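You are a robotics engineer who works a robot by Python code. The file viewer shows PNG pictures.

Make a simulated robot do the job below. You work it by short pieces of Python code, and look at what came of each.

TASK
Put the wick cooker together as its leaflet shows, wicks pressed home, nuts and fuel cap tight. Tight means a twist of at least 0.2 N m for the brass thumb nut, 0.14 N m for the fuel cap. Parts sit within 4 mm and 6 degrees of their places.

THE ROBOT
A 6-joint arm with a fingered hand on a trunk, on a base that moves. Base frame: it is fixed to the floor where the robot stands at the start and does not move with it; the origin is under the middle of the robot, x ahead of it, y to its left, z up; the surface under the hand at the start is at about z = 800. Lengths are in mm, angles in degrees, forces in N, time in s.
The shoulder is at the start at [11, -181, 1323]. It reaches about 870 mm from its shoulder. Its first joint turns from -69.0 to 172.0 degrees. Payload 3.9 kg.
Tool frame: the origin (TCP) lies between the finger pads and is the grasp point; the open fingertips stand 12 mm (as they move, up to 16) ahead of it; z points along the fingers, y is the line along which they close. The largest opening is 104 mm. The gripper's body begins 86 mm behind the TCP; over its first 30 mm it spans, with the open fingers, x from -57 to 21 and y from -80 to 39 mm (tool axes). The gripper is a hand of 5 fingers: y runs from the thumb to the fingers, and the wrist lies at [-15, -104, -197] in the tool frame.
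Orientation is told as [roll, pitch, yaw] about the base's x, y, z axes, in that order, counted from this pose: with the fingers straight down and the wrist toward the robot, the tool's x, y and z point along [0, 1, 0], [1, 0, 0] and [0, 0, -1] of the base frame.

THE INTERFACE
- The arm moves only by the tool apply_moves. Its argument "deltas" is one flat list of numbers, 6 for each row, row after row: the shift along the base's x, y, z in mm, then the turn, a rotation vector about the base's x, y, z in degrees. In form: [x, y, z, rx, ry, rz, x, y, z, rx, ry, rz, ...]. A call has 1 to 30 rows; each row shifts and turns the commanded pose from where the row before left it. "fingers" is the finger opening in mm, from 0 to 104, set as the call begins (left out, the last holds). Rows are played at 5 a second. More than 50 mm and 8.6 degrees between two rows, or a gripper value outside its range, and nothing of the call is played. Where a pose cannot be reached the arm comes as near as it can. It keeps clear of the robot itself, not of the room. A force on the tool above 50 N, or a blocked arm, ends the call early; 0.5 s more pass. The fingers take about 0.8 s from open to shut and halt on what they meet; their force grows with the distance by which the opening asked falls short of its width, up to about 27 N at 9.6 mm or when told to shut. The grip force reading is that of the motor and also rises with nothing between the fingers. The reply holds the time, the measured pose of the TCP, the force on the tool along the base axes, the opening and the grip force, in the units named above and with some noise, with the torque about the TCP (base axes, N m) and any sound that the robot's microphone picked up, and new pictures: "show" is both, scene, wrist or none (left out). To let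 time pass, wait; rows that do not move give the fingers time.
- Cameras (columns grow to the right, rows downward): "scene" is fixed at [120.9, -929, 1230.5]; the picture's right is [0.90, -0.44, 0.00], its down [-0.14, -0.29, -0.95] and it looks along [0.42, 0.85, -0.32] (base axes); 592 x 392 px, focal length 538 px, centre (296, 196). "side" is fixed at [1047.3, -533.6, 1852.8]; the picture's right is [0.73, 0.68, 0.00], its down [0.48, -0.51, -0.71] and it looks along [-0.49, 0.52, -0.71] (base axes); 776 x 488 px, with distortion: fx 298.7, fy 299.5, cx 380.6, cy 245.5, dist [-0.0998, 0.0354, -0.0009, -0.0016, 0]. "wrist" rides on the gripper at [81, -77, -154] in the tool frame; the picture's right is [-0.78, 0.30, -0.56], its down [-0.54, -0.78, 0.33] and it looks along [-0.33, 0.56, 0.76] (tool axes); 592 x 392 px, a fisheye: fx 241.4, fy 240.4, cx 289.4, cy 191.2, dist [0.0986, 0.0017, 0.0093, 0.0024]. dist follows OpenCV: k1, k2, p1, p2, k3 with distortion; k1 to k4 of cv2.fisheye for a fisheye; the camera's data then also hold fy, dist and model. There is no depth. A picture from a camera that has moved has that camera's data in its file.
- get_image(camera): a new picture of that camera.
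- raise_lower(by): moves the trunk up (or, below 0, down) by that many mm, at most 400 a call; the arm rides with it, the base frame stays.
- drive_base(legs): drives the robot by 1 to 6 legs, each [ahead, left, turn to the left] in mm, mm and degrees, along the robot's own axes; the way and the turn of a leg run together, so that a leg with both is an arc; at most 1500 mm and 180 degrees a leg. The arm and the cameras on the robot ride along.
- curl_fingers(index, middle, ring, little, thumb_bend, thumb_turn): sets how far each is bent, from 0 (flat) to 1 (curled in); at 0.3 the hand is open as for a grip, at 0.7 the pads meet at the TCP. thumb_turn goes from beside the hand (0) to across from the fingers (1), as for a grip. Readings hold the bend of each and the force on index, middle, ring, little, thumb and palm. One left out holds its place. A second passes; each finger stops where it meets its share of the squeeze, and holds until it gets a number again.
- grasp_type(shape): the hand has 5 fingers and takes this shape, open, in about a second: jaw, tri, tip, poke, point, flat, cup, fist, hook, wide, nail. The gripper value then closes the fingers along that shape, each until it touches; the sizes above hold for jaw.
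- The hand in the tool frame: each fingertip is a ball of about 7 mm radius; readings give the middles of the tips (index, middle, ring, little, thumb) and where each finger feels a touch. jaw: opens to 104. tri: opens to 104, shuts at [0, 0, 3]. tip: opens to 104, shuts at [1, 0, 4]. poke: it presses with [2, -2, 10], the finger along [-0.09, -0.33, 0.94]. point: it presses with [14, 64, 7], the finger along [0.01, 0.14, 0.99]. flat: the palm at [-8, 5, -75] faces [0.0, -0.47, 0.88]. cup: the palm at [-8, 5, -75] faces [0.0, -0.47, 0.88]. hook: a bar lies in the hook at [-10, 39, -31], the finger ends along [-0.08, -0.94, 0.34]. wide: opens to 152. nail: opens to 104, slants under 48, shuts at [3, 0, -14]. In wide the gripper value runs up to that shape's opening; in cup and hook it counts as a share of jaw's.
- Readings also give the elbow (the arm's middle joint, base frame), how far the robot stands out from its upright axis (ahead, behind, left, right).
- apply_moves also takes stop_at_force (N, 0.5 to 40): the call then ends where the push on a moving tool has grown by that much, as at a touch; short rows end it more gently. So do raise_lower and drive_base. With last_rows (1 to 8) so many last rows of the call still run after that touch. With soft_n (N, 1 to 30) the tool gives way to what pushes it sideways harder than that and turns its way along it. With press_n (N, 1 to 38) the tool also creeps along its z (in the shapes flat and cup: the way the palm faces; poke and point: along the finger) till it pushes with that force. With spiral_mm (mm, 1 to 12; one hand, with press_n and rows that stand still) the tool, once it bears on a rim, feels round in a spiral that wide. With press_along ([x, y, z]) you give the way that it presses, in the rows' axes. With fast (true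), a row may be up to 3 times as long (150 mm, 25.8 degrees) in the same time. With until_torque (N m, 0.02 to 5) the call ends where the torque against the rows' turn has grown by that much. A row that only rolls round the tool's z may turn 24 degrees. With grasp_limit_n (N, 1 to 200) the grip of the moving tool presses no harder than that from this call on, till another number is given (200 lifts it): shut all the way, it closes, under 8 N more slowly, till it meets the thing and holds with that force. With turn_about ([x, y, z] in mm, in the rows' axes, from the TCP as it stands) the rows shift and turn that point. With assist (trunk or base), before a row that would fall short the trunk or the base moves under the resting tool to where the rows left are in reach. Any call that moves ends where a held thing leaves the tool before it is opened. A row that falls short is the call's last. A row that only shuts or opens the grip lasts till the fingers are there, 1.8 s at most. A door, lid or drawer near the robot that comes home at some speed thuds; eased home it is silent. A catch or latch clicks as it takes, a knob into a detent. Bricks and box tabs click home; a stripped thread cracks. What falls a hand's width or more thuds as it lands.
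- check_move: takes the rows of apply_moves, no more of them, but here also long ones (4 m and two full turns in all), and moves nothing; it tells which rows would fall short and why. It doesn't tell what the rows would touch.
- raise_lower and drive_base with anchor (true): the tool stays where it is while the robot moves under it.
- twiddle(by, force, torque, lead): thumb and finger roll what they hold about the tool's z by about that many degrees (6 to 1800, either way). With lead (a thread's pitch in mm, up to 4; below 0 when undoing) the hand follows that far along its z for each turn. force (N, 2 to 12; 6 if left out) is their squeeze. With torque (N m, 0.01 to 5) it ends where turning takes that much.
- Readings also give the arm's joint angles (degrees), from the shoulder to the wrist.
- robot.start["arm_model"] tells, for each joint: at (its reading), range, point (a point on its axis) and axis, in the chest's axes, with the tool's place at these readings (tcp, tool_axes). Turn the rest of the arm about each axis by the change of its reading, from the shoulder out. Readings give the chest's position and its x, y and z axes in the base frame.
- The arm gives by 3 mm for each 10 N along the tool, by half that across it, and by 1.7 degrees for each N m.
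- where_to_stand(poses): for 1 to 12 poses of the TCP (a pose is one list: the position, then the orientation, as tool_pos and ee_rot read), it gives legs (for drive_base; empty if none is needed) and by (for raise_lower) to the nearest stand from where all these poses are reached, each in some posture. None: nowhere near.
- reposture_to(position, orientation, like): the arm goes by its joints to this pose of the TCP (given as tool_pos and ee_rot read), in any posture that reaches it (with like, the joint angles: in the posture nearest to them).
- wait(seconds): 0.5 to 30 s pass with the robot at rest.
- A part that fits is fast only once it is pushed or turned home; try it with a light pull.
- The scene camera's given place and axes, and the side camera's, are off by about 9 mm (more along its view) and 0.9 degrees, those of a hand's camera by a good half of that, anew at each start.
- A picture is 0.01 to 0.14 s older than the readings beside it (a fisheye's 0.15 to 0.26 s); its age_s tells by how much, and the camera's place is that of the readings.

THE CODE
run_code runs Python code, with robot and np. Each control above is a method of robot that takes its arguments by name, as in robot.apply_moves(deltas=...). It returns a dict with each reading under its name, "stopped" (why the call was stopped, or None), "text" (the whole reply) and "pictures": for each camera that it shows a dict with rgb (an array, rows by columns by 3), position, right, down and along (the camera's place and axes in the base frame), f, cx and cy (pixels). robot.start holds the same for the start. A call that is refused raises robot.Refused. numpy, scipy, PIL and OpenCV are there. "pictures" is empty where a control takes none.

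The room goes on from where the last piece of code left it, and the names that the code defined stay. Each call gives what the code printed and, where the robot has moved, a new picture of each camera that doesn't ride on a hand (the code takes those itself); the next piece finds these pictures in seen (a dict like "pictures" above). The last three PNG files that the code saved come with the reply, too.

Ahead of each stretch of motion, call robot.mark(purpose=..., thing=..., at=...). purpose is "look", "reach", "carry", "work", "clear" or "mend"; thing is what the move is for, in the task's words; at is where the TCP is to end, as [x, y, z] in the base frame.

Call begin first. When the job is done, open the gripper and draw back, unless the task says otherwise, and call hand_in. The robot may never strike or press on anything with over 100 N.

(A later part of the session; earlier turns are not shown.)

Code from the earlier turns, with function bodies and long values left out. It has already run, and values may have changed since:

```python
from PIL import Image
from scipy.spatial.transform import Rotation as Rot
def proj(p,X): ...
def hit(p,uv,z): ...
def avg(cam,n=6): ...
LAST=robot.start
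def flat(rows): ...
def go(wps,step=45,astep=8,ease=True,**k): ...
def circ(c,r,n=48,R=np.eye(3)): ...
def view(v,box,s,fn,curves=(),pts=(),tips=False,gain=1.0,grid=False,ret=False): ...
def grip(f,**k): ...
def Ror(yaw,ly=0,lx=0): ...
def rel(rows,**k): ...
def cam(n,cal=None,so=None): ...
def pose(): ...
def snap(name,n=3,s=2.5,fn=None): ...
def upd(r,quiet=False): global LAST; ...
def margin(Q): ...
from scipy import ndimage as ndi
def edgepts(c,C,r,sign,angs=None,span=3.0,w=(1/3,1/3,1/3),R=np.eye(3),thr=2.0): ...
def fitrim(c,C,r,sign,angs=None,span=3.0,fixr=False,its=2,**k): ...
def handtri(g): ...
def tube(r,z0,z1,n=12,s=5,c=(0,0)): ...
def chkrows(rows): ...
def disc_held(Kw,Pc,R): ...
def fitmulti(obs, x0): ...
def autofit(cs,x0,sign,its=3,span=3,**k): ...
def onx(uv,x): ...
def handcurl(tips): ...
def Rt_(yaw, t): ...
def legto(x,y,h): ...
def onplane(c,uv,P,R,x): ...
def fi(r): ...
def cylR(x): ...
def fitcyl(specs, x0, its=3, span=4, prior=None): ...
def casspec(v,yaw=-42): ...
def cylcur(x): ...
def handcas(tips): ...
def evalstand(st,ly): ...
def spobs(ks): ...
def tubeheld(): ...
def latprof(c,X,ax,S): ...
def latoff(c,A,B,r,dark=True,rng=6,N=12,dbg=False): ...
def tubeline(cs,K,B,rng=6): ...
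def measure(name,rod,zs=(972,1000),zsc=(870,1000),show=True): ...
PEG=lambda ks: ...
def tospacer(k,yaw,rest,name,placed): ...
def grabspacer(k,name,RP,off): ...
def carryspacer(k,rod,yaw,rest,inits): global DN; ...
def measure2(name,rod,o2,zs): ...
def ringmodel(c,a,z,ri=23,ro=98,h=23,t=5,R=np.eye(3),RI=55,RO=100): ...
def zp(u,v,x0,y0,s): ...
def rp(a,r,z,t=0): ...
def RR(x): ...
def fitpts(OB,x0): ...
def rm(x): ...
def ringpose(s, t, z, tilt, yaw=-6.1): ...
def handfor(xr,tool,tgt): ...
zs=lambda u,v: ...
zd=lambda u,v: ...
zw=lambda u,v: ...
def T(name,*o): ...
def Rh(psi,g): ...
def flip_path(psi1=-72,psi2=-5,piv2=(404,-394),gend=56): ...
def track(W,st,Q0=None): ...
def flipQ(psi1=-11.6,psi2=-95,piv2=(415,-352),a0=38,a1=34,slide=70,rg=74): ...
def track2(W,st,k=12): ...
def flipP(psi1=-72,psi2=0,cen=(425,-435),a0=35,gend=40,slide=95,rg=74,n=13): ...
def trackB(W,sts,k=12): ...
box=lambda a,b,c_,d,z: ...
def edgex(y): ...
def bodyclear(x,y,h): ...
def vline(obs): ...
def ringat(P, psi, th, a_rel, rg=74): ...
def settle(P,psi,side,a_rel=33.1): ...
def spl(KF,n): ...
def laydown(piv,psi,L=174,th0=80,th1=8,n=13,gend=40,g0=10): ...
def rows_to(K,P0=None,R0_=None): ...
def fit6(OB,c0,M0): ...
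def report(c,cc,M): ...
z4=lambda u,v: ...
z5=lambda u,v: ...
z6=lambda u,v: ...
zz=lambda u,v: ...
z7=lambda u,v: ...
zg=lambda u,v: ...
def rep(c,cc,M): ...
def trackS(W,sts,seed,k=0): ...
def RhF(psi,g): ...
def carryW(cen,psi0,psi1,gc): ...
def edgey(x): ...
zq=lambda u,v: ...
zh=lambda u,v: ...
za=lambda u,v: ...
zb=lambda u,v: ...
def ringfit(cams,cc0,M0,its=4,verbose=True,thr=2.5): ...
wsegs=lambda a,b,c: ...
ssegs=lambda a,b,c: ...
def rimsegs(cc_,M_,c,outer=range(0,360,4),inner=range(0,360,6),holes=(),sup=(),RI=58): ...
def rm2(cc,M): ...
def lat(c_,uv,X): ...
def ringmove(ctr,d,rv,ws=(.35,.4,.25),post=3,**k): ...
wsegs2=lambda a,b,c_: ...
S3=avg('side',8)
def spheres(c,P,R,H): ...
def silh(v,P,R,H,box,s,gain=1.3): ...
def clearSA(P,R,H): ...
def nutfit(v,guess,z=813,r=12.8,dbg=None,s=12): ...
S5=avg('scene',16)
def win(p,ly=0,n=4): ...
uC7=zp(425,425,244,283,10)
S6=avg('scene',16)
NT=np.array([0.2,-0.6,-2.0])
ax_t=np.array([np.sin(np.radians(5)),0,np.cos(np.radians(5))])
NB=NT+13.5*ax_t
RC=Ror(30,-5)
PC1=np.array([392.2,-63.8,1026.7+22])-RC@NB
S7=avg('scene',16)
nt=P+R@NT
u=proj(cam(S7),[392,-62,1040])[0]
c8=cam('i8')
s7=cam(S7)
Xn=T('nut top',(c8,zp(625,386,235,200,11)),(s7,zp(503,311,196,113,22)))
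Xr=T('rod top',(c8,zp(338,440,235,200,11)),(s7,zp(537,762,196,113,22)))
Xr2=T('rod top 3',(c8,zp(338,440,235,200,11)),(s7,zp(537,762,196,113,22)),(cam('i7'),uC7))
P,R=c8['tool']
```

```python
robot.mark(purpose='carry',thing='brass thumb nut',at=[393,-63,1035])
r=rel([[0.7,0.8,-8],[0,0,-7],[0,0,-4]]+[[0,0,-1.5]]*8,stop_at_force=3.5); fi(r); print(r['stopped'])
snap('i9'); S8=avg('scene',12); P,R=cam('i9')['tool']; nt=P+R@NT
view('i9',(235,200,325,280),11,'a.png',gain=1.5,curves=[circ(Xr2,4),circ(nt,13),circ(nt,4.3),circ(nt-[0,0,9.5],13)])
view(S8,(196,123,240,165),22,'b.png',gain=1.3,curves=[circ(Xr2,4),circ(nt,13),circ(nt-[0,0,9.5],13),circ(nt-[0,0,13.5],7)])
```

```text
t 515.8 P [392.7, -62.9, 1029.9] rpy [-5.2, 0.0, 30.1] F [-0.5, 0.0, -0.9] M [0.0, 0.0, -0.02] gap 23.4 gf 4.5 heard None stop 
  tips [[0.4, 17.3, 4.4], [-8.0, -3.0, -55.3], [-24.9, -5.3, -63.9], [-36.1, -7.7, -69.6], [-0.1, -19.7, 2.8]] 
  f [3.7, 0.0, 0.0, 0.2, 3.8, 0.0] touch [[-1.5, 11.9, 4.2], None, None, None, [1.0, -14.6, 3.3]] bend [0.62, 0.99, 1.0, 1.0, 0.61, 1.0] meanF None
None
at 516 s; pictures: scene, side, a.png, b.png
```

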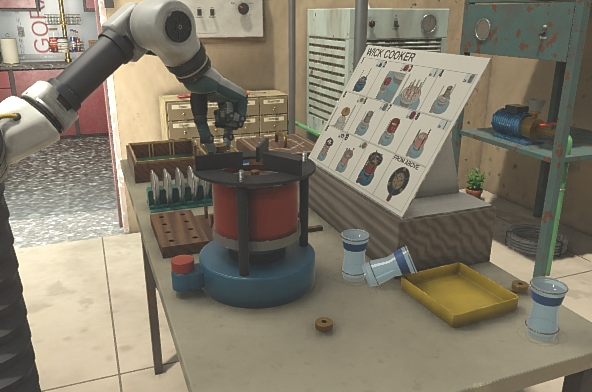

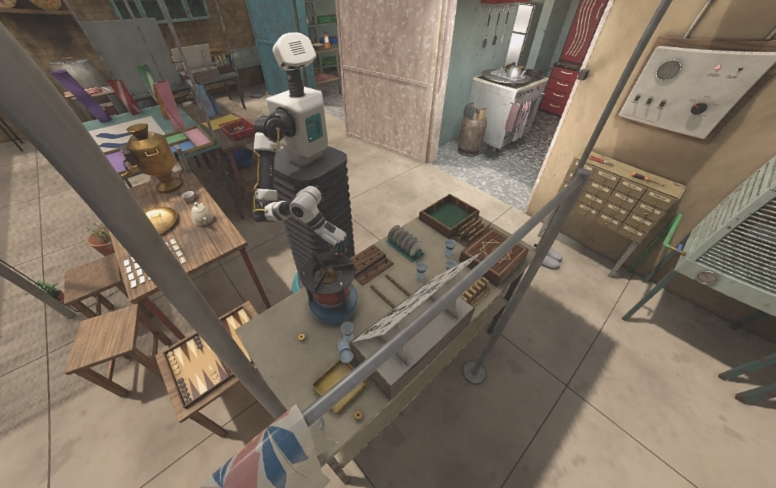

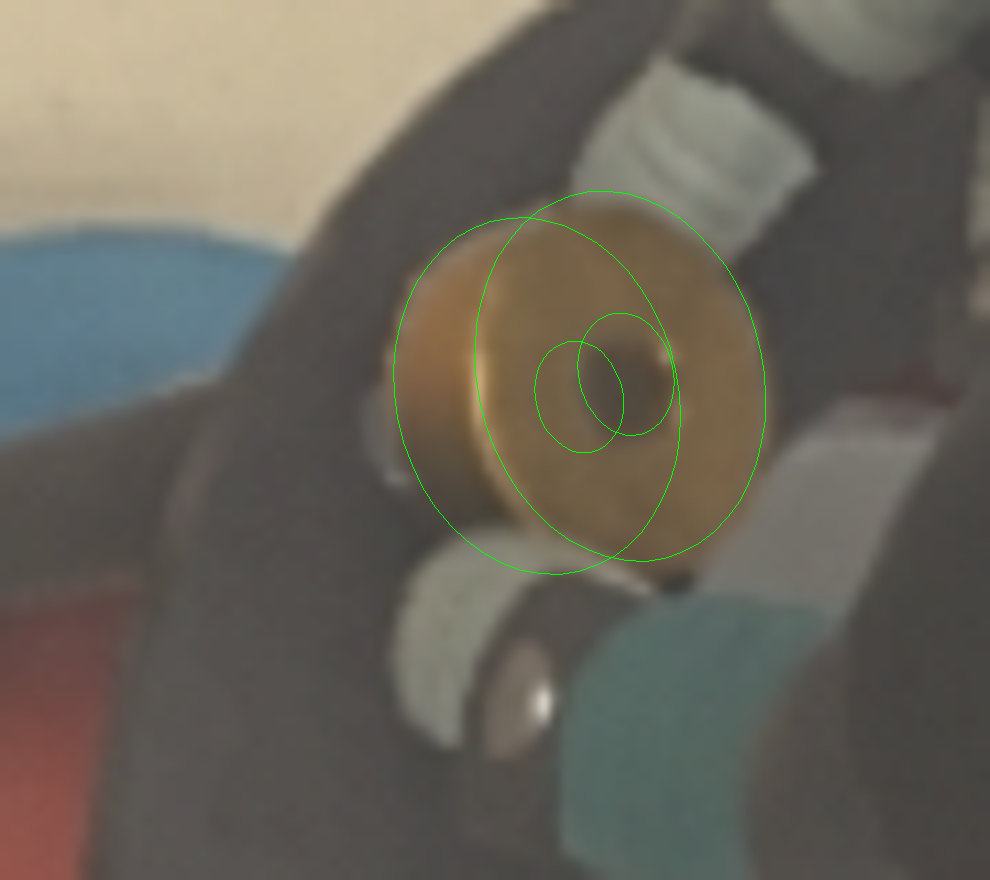

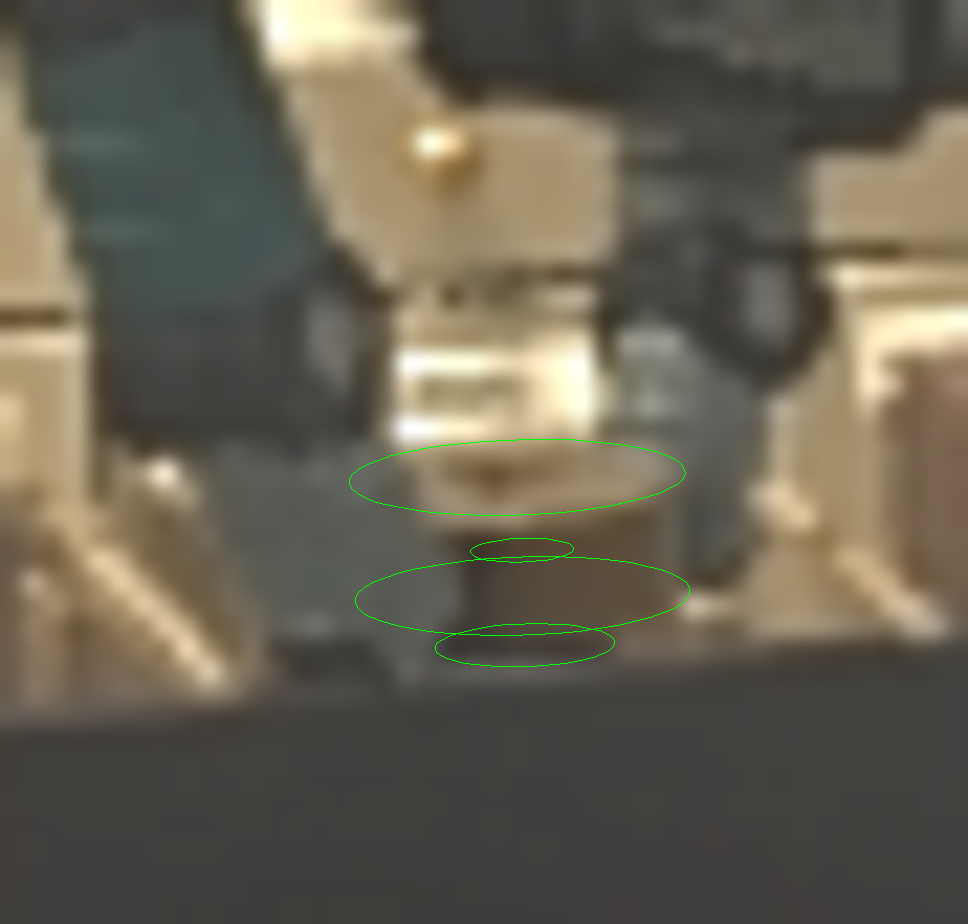

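```python
r=rel([[0,0,-1.2]]*9,stop_at_force=3.5); fi(r); print(r['stopped'])
snap('i10'); P,R=cam('i10')['tool']; nt=P+R@NT
view('i10',(235,200,325,280),11,'a.png',gain=1.5,curves=[circ(Xr2,4),circ(nt,13),circ(nt,4.3),circ(nt-[0,0,9.5],13)])
```

```text
t 517.6 P [392.4, -62.9, 1027.5] rpy [-5.2, 0.0, 30.1] F [1.5, 0.0, 0.7] M [-0.01, 0.03, 0.0] gap 22.2 gf 7.5 heard None stop stopped in row 6: the force on the tool changed by as much as was aske
  tips [[0.9, 16.3, 4.3], [-7.9, -3.0, -57.8], [-24.3, -4.5, -65.1], [-37.0, -5.6, -70.0], [0.1, -18.7, 2.5]] 
  f [6.9, 0.0, 0.1, 0.0, 6.2, 0.1] touch [[0.2, 13.2, 3.5], None, None, None, [1.6, -13.0, 3.0]] bend [0.62, 1.0, 1.0, 1.0, 0.61, 1.0] meanF None
stopped in row 6: the force on the tool changed by as much as was asked; the commanded pose now lies on the row's line, as far along as the tool got
at 518 s; pictures: scene, side, a.png
```

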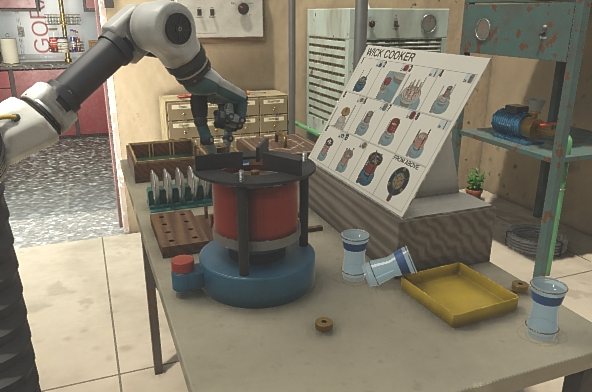

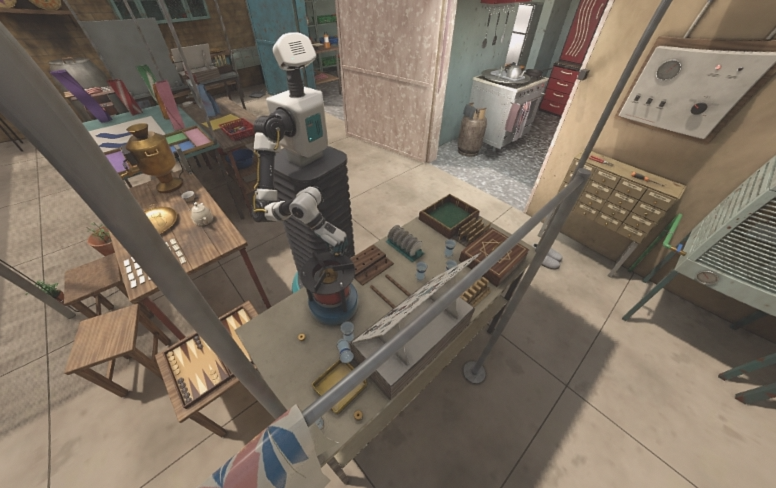

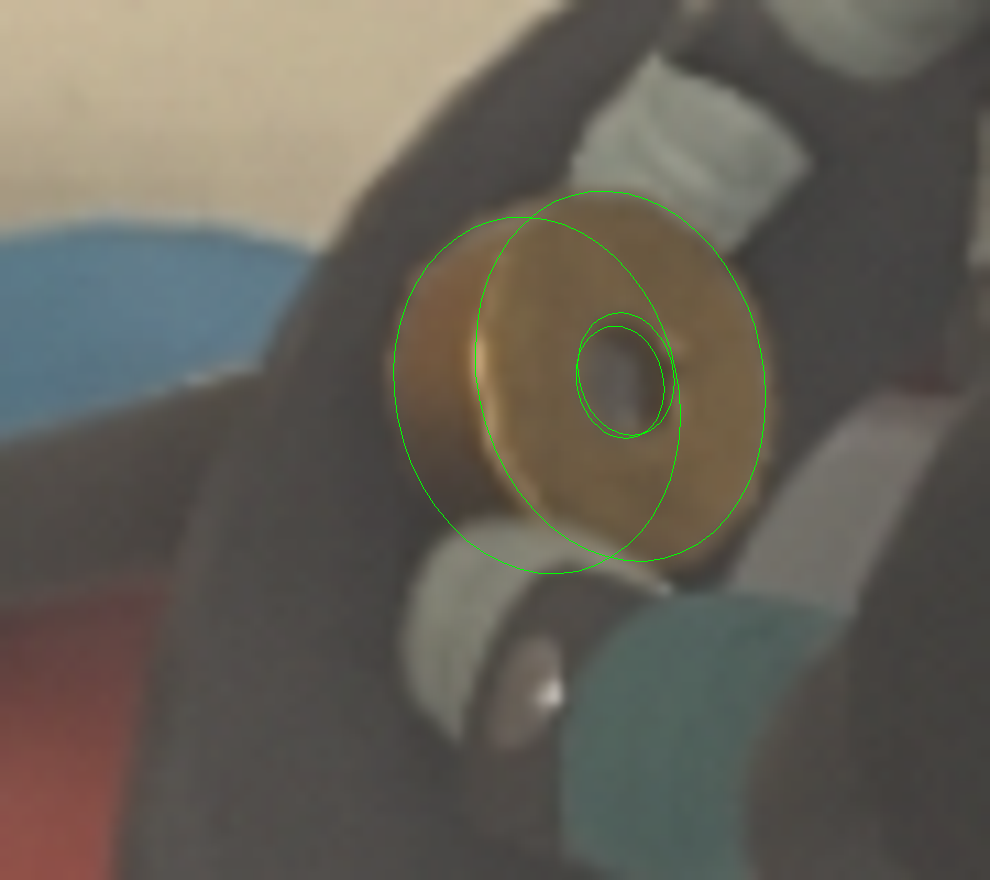

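```python
robot.mark(purpose='work',thing='brass thumb nut',at=[393,-63,1023])
P,R=pose(); rv=Rot.from_matrix(Ror(30)@R.T).as_rotvec(degrees=True); print(rv)
piv=R@np.array([0.5,-1,3.4])
r=upd(robot.apply_moves(deltas=flat([[0,0,0,*(rv/2)]]*2),turn_about=[float(v) for v in piv],fingers=21,grasp_limit_n=200)); fi(r)
r=upd(robot.twiddle(by=720,force=8,torque=0.28,lead=1)); print(r['text'][:900]); fi(r)
snap('i11'); P,R=cam('i11')['tool']
view('i11',(235,190,335,280),10,'a.png',gain=1.5,curves=[circ(Xr2,4)],tips=True)
S8=avg('scene',12); view(S8,(196,123,240,165),22,'b.png',gain=1.3,curves=[circ(Xr2,4)])
```

```text
[ 4.5  2.6 -0.1]
t 518.4 P [392.5, -63.1, 1027.1] rpy [0.0, -0.2, 30.0] F [-0.6, 1.5, 0.8] M [0.02, -0.05, 0.01] gap 23.8 gf 3.3 heard None stop 
  tips [[0.1, 18.0, 3.6], [-7.9, -3.7, -53.5], [-25.3, -5.8, -61.7], [-36.1, -6.6, -67.3], [-0.3, -18.6, 2.9]] 
  f [3.1, 0.0, 0.0, 0.0, 2.5, 0.0] touch [[-0.9, 13.0, 4.4], None, None, None, [1.2, -12.3, 2.1]] bend [0.61, 0.98, 0.99, 1.0, 0.6, 1.0] meanF None
t 552.4 P [393.5, -64.3, 1025.3] rpy [-0.1, -0.2, 30.0] F [-0.3, 0.0, -0.1] M [0.01, 0.01, 0.01] gap 28.9 gf 0.0 heard None stop 
clock: 552.4
tool_pos: [393.5, -64.3, 1025.3]
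ee_rot: [-0.1, -0.2, 30.0]
wrist_force: [-0.3, 0.0, -0.1]
moment: [0.01, 0.01, 0.01]
finger_gap: 28.9
gripper_force: 0.0
shape: tip
bend: [0.59, 0.93, 0.95, 0.96, 0.63, 1.0]
finger forces: [0.0, 0.0, 0.0, 0.0, 0.1, 0.0]
fingertips: [[8.8, 20.8, 4.3], [-8.1, -3.0, -47.5], [-25.3, -6.1, -55.0], [-35.2, -7.8, -60.6], [-8.9, -21.5, 3.9]]
joint angles: [11.8, 34.0, 0.0, 115.2, 45.1, -85.2, -7.3]
elbow: [24.8, -151.8, 1086.5]
trunk travel left (down, up): [-452.0, 5.0]
robot x, y, heading: [-101.8, 204.0, 4.9]
stands out: [519.0, 303.0, 293.0, 442.0]
chest position: [-131.2, 201.0, 1348.3]
chest axes: [[0.996, 0.0889, -0.0008], [-0.0889, 0.996, 0.0031], [0.001, -0.003, 1.0]]
fingers rolled: 721.0
strokes: 17
  tips [[8.8, 20.8, 4.3], [-8.1, -3.0, -47.5], [-25.3, -6.1, -55.0], [-35.2, -7.8, -60.6], [-8.9, -21.5, 3.9]] 
  f [0.0, 0.0, 0.0, 0.0, 0.1, 0.0] touch None bend [0.59, 0.93, 0.95, 0.96, 0.63, 1.0] meanF None
at 552 s; pictures: scene, side, a.png, b.png
```

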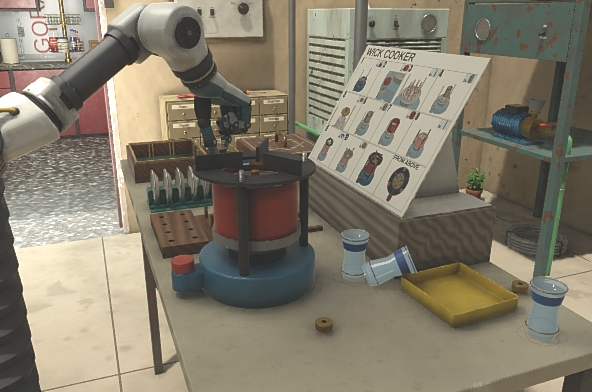

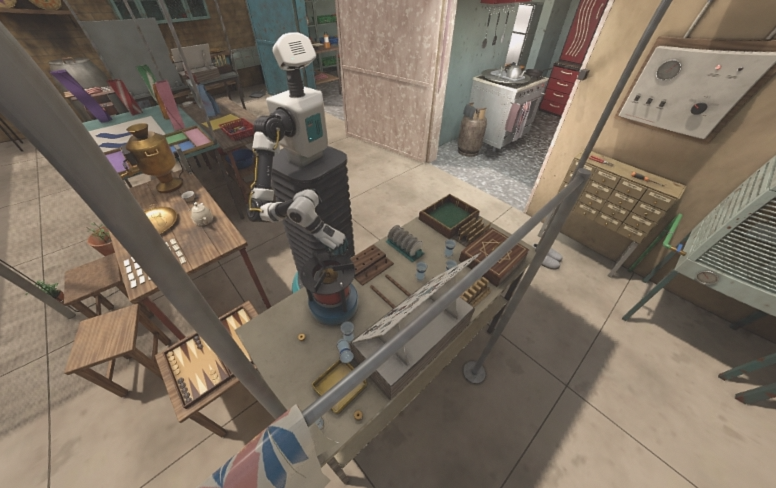

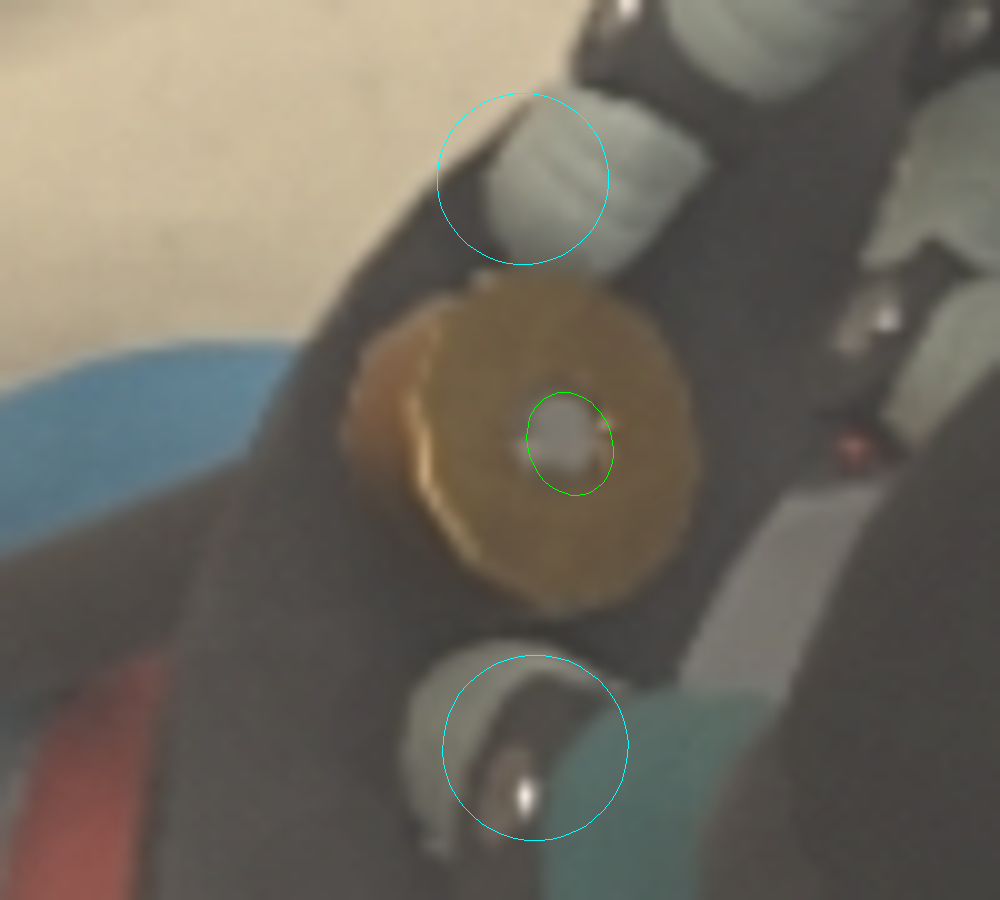

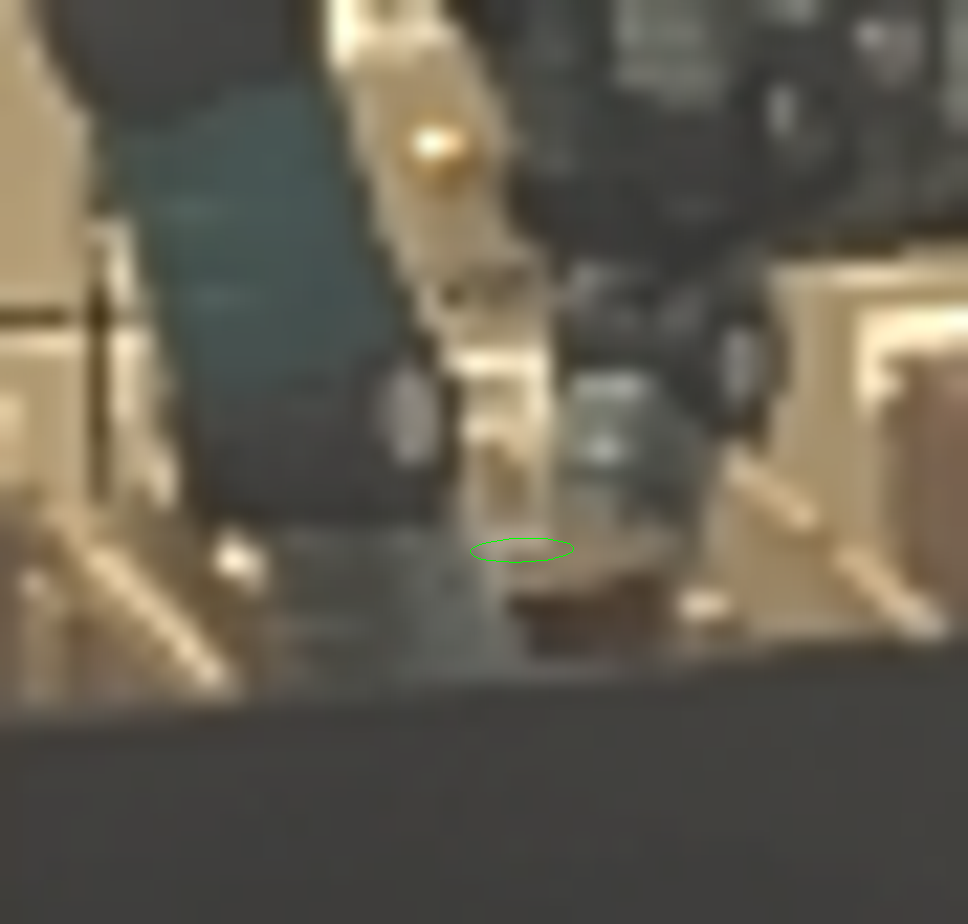

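```python
r=upd(robot.twiddle(by=1200,force=8,torque=0.28,lead=0.6)); print(r['text'][-420:]); print(r['stopped']); fi(r)
snap('i12'); P,R=cam('i12')['tool']
view('i12',(235,190,335,280),10,'a.png',gain=1.5,curves=[circ(Xr2,4)],tips=True)
S8=avg('scene',12); view(S8,(196,123,240,165),22,'b.png',gain=1.3,curves=[circ(Xr2,4)])
```

```text
t 602.4 P [395.0, -64.0, 1022.0] rpy [-0.1, -0.1, 54.0] F [-0.3, 0.1, 1.6] M [0.02, 0.01, -0.03] gap 34.1 gf 0.0 heard None stop the twist at the wrist rose to the torque asked for
17.5, 36.9, 0.0, 106.7, 62.9, -89.4, -31.6]
elbow: [49.0, -161.6, 1106.5]
trunk travel left (down, up): [-452.0, 5.0]
robot x, y, heading: [-101.8, 204.0, 4.9]
stands out: [532.0, 303.0, 293.0, 455.0]
chest position: [-131.3, 201.0, 1348.3]
chest axes: [[0.996, 0.089, -0.0007], [-0.089, 0.996, 0.0031], [0.001, -0.003, 1.0]]
fingers rolled: 484.0
strokes: 13
stopped: the twist at the wrist rose to the torque asked for
the twist at the wrist rose to the torque asked for
  tips [[0.2, 25.0, 4.3], [-9.3, -4.3, -47.5], [-24.7, -6.9, -54.7], [-36.2, -8.2, -61.4], [-0.5, -25.1, 2.9]] 
  f [0.9, 0.0, 0.0, 0.1, 1.0, 0.0] touch [[0.6, 25.9, 11.8], None, None, None, [4.0, -29.1, 12.1]] bend [0.56, 0.93, 0.95, 0.96, 0.56, 1.0] meanF [0.11, 0.17, 1.86]
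at 602 s; pictures: scene, side, a.png, b.png
```

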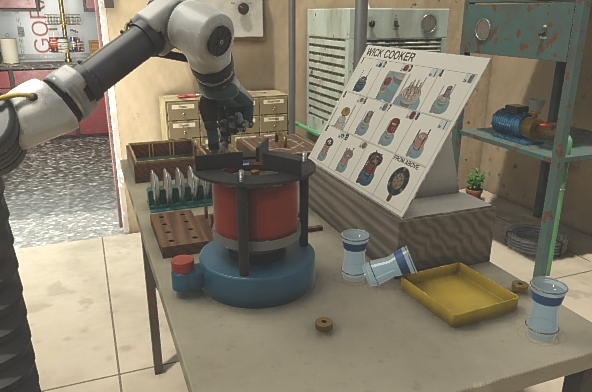

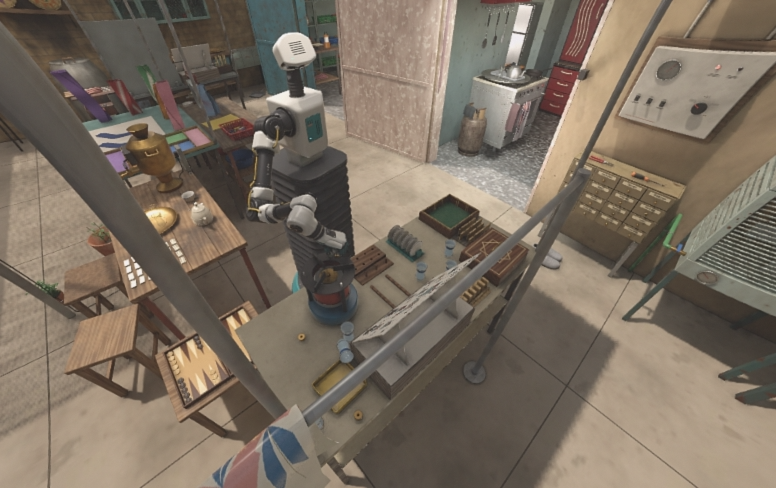

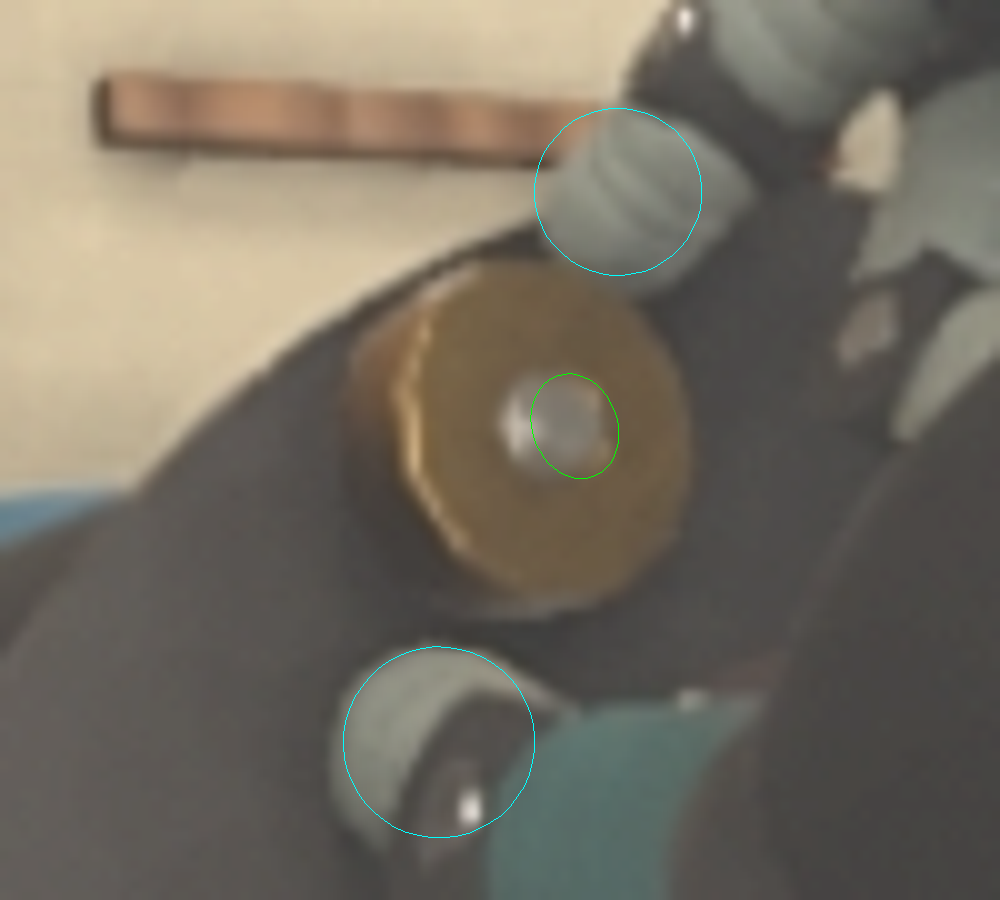

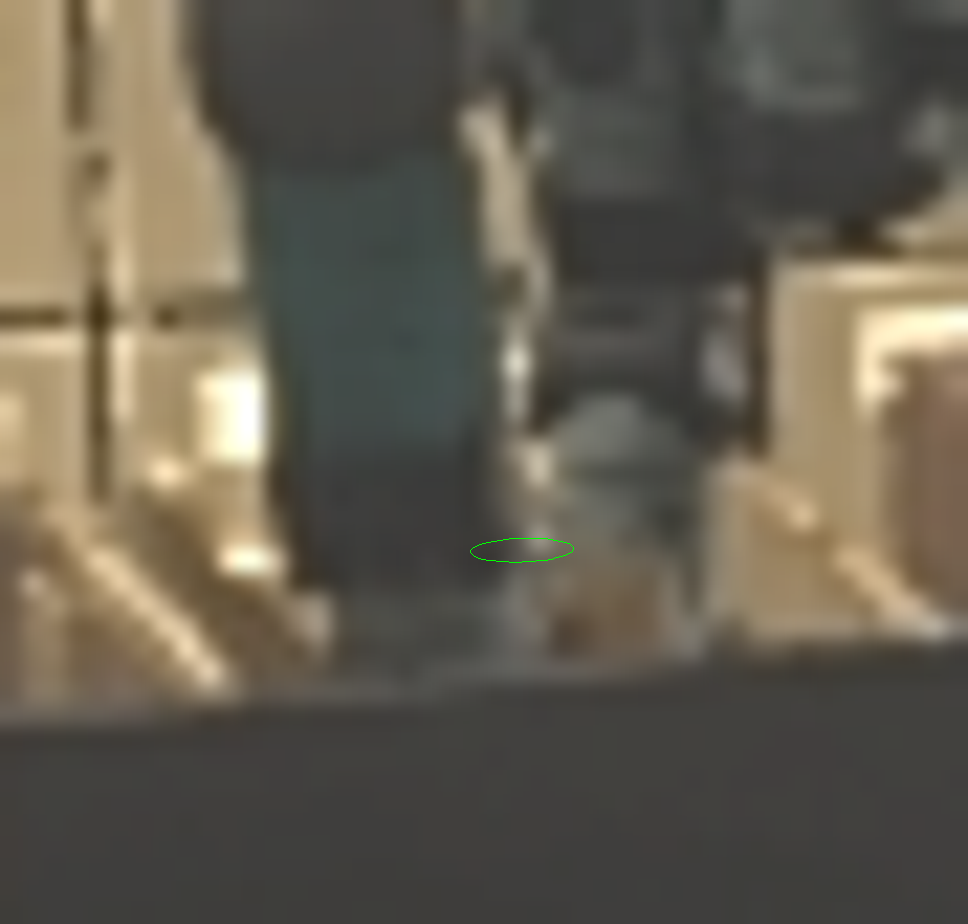

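```python
P,R=pose()
r=rel([[-0.8,0,3.0]]); fi(r)
r=grip(0); fi(r)
snap('i13')
r=rel([[0,0,0,0,0,-2.0]]*14,until_torque=0.28); fi(r); print(r['stopped'])
snap('i14')
ims=[]
for k in ('i13','i14'):
    c=cam(k); 
    # top-down rectified view of nut top
    g=np.arange(-22,22,0.07); XX,YY=np.meshgrid(g,g); Xw=np.c_[393-YY.ravel(),-63.5-XX.ravel(),np.full(XX.size,1024.5)]
    uv=proj(c,Xw); im=np.stack([ndi.map_coordinates(c['rgb'][...,j].astype(float),[uv[:,1],uv[:,0]],order=3) for j in range(3)],-1).reshape(*XX.shape,3); ims.append(np.clip(im*1.7,0,255).astype(np.uint8))
Image.fromarray(np.hstack(ims)).save('a.png')
```

```text
t 603.1 P [394.6, -64.8, 1023.2] rpy [-0.1, -0.1, 54.0] F [1.1, 0.3, -0.3] M [0.03, 0.02, -0.02] gap 34.9 gf 0.0 heard None stop 
  tips [[0.2, 25.0, 4.3], [-9.3, -4.3, -47.5], [-24.7, -6.9, -54.7], [-36.2, -8.2, -61.4], [-0.5, -25.1, 2.9]] 
  f [0.0, 0.0, 0.0, 0.1, 0.1, 0.0] touch None bend [0.56, 0.93, 0.95, 0.96, 0.57, 1.0] meanF None
t 604.6 P [395.0, -63.3, 1025.1] rpy [-0.1, -0.1, 54.1] F [0.6, 1.5, -0.6] M [0.05, 0.02, 0.08] gap 18.1 gf 27.2 heard None stop 
  tips [[0.7, 16.8, 4.2], [-9.2, -4.0, -53.4], [-25.2, -6.7, -61.2], [-35.6, -8.1, -66.8], [-0.6, -17.4, 1.6]] 
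  f [27.0, 0.0, 0.1, 0.0, 25.1, 0.0] touch [[0.1, 12.9, 3.6], None, None, None, [0.2, -12.1, 2.5]] bend [0.62, 0.97, 0.99, 1.0, 0.62, 1.0] meanF [0.51, 0.89, -0.14]
t 607.8 P [394.6, -65.9, 1024.1] rpy [-0.5, -0.1, 26.2] F [5.4, -4.3, -0.4] M [0.0, -0.03, 0.12] gap 16.8 gf 27.0 heard None stop 
  tips [[-0.4, 15.0, 4.3], [-8.8, -1.3, -58.7], [-24.4, -4.0, -65.8], [-36.7, -4.7, -71.3], [-4.4, -15.2, 2.0]] 
  f [23.5, 0.1, 0.0, 0.0, 24.2, 0.0] touch [[0.7, 11.0, 4.0], None, None, None, [-1.4, -12.4, 2.1]] bend [0.64, 1.0, 1.0, 1.0, 0.62, 1.0] meanF None
None
at 608 s; pictures: scene, side, a.png
```

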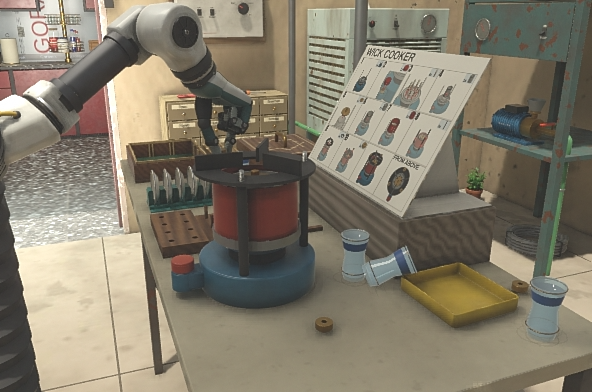

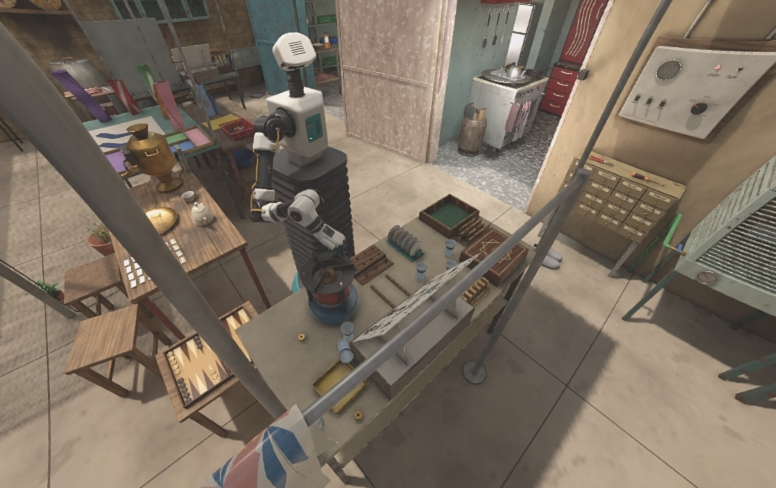

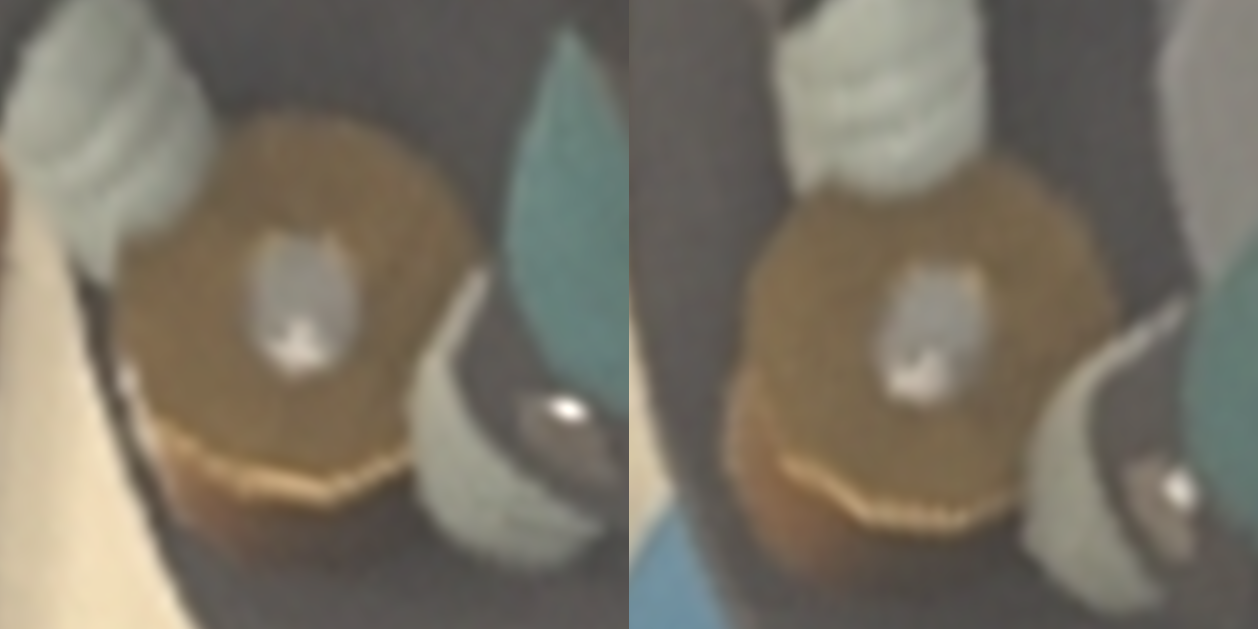

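```python
def rect(k,ctr,z,half=22,res=0.07,gain=1.7):
    c=cam(k); g=np.arange(-half,half,res); XX,YY=np.meshgrid(g,g); Xw=np.c_[ctr[0]-YY.ravel(),ctr[1]-XX.ravel(),np.full(XX.size,z)]
    uv=proj(c,Xw); im=np.stack([ndi.map_coordinates(c['rgb'][...,j].astype(float),[uv[:,1],uv[:,0]],order=3) for j in range(3)],-1).reshape(*XX.shape,3); return np.clip(im*gain,0,255).astype(np.uint8)
r=rel([[0.8,-0.6,0,0,0,-2],[0.8,-0.6,0,0,0,-2],[0,0,0,0,0,-2],[0,0,0,0,0,-2],[0,0,0,0,0,-2]],until_torque=0.18); fi(r); print(r['stopped'])
snap('i15')
Image.fromarray(np.hstack([rect(k,(393,-63.5),1024.5,res=0.09) for k in('i13','i14','i15')])).save('a.png')
```

```text
t 609.7 P [395.2, -63.9, 1032.8] rpy [-0.1, -0.5, 17.1] F [-2.2, 5.0, 11.3] M [0.14, 0.05, -0.03] gap 2.6 gf 0.1 heard None stop stopped in row 5: the held thing left the tool; the commanded pose is 
  tips [[3.0, -5.7, -0.1], [-8.5, -4.4, -48.2], [-25.4, -6.7, -55.5], [-35.8, -7.9, -61.6], [12.6, 4.3, -1.6]] 
  f [0.0, 0.0, 0.1, 0.0, 0.1, 0.0] touch None bend [0.73, 0.93, 0.95, 0.96, 0.81, 1.0] meanF None
stopped in row 5: the held thing left the tool; the commanded pose is now the measured one
at 610 s; pictures: scene, side, a.png
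```

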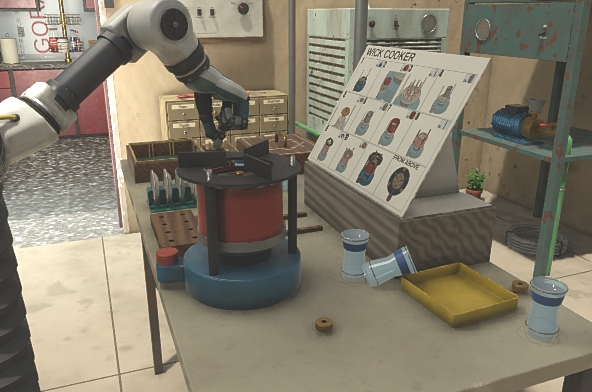

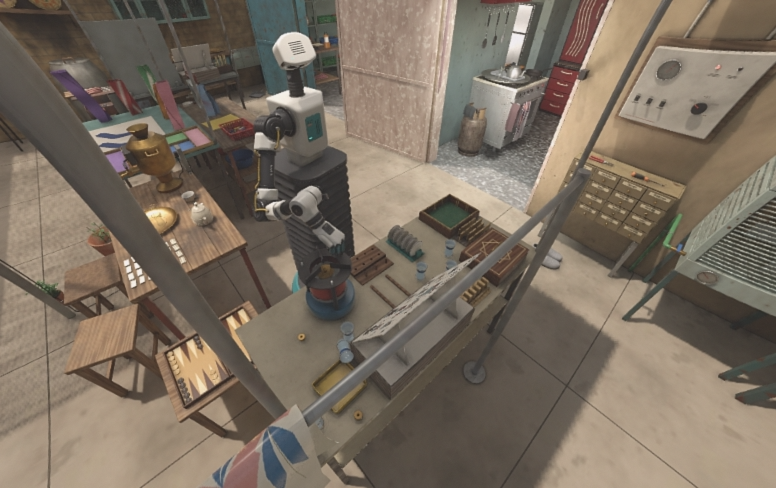

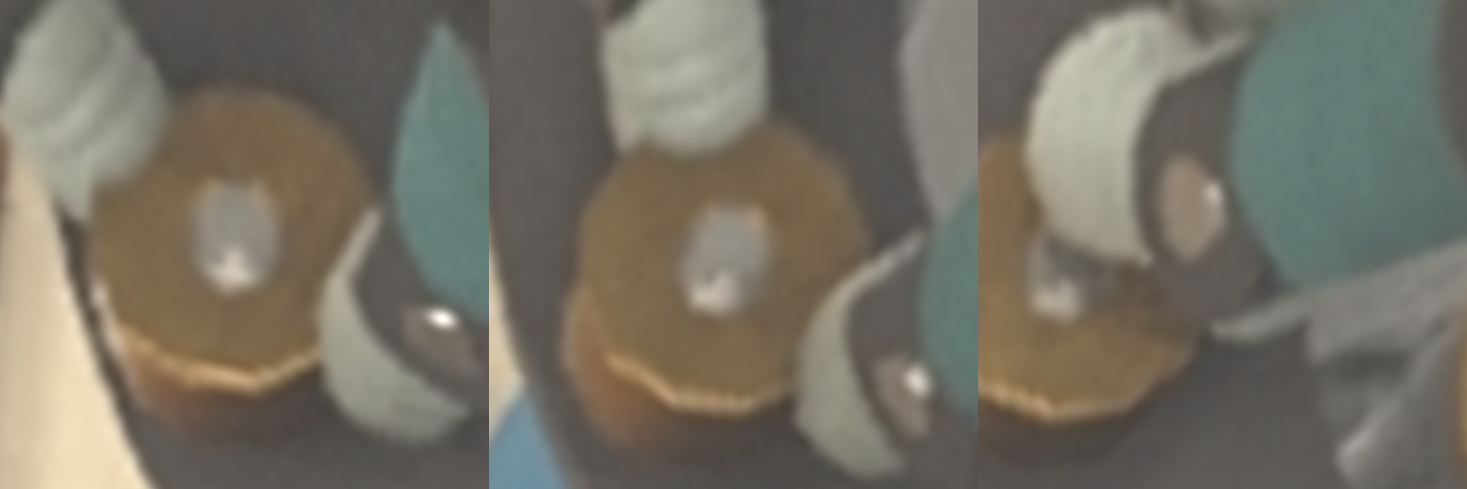

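```python
r=upd(robot.wait(seconds=0.5)); fi(r)
snap('i16',fn='a.png',s=2)
S9=avg('scene',12); D9=avg('side',8)
a=view(S9,(140,110,340,320),4,None,ret=True,gain=1.3); b=view(S5,(140,110,340,320),4,None,ret=True,gain=1.3)
Image.fromarray(np.hstack([np.array(b),np.array(a)])).save('b.png')
a=view(D9,(285,230,385,350),7,None,ret=True,gain=1.3); b=view(S3,(285,230,385,350),7,None,ret=True,gain=1.3)
Image.fromarray(np.hstack([np.array(b),np.array(a)])).save('c.png')
```

```text
t 610.2 P [396.5, -64.9, 1032.0] rpy [-0.1, -0.6, 17.0] F [-0.4, 2.9, 11.1] M [0.14, 0.05, -0.07] gap 0.0 gf 9.7 heard None stop 
  tips [[3.0, -5.7, -0.1], [-7.8, -3.6, -48.2], [-24.4, -6.3, -55.2], [-35.8, -7.9, -61.6], [12.8, 5.1, -2.2]] 
  f [15.1, 0.0, 0.1, 0.0, 0.0, 0.0] touch [[7.4, -1.6, 2.2], None, None, None, None] bend [0.74, 0.93, 0.95, 0.96, 0.75, 0.97] meanF [-0.61, 3.58, 11.8]
at 610 s; pictures: scene, side, a.png, b.png, c.png
```

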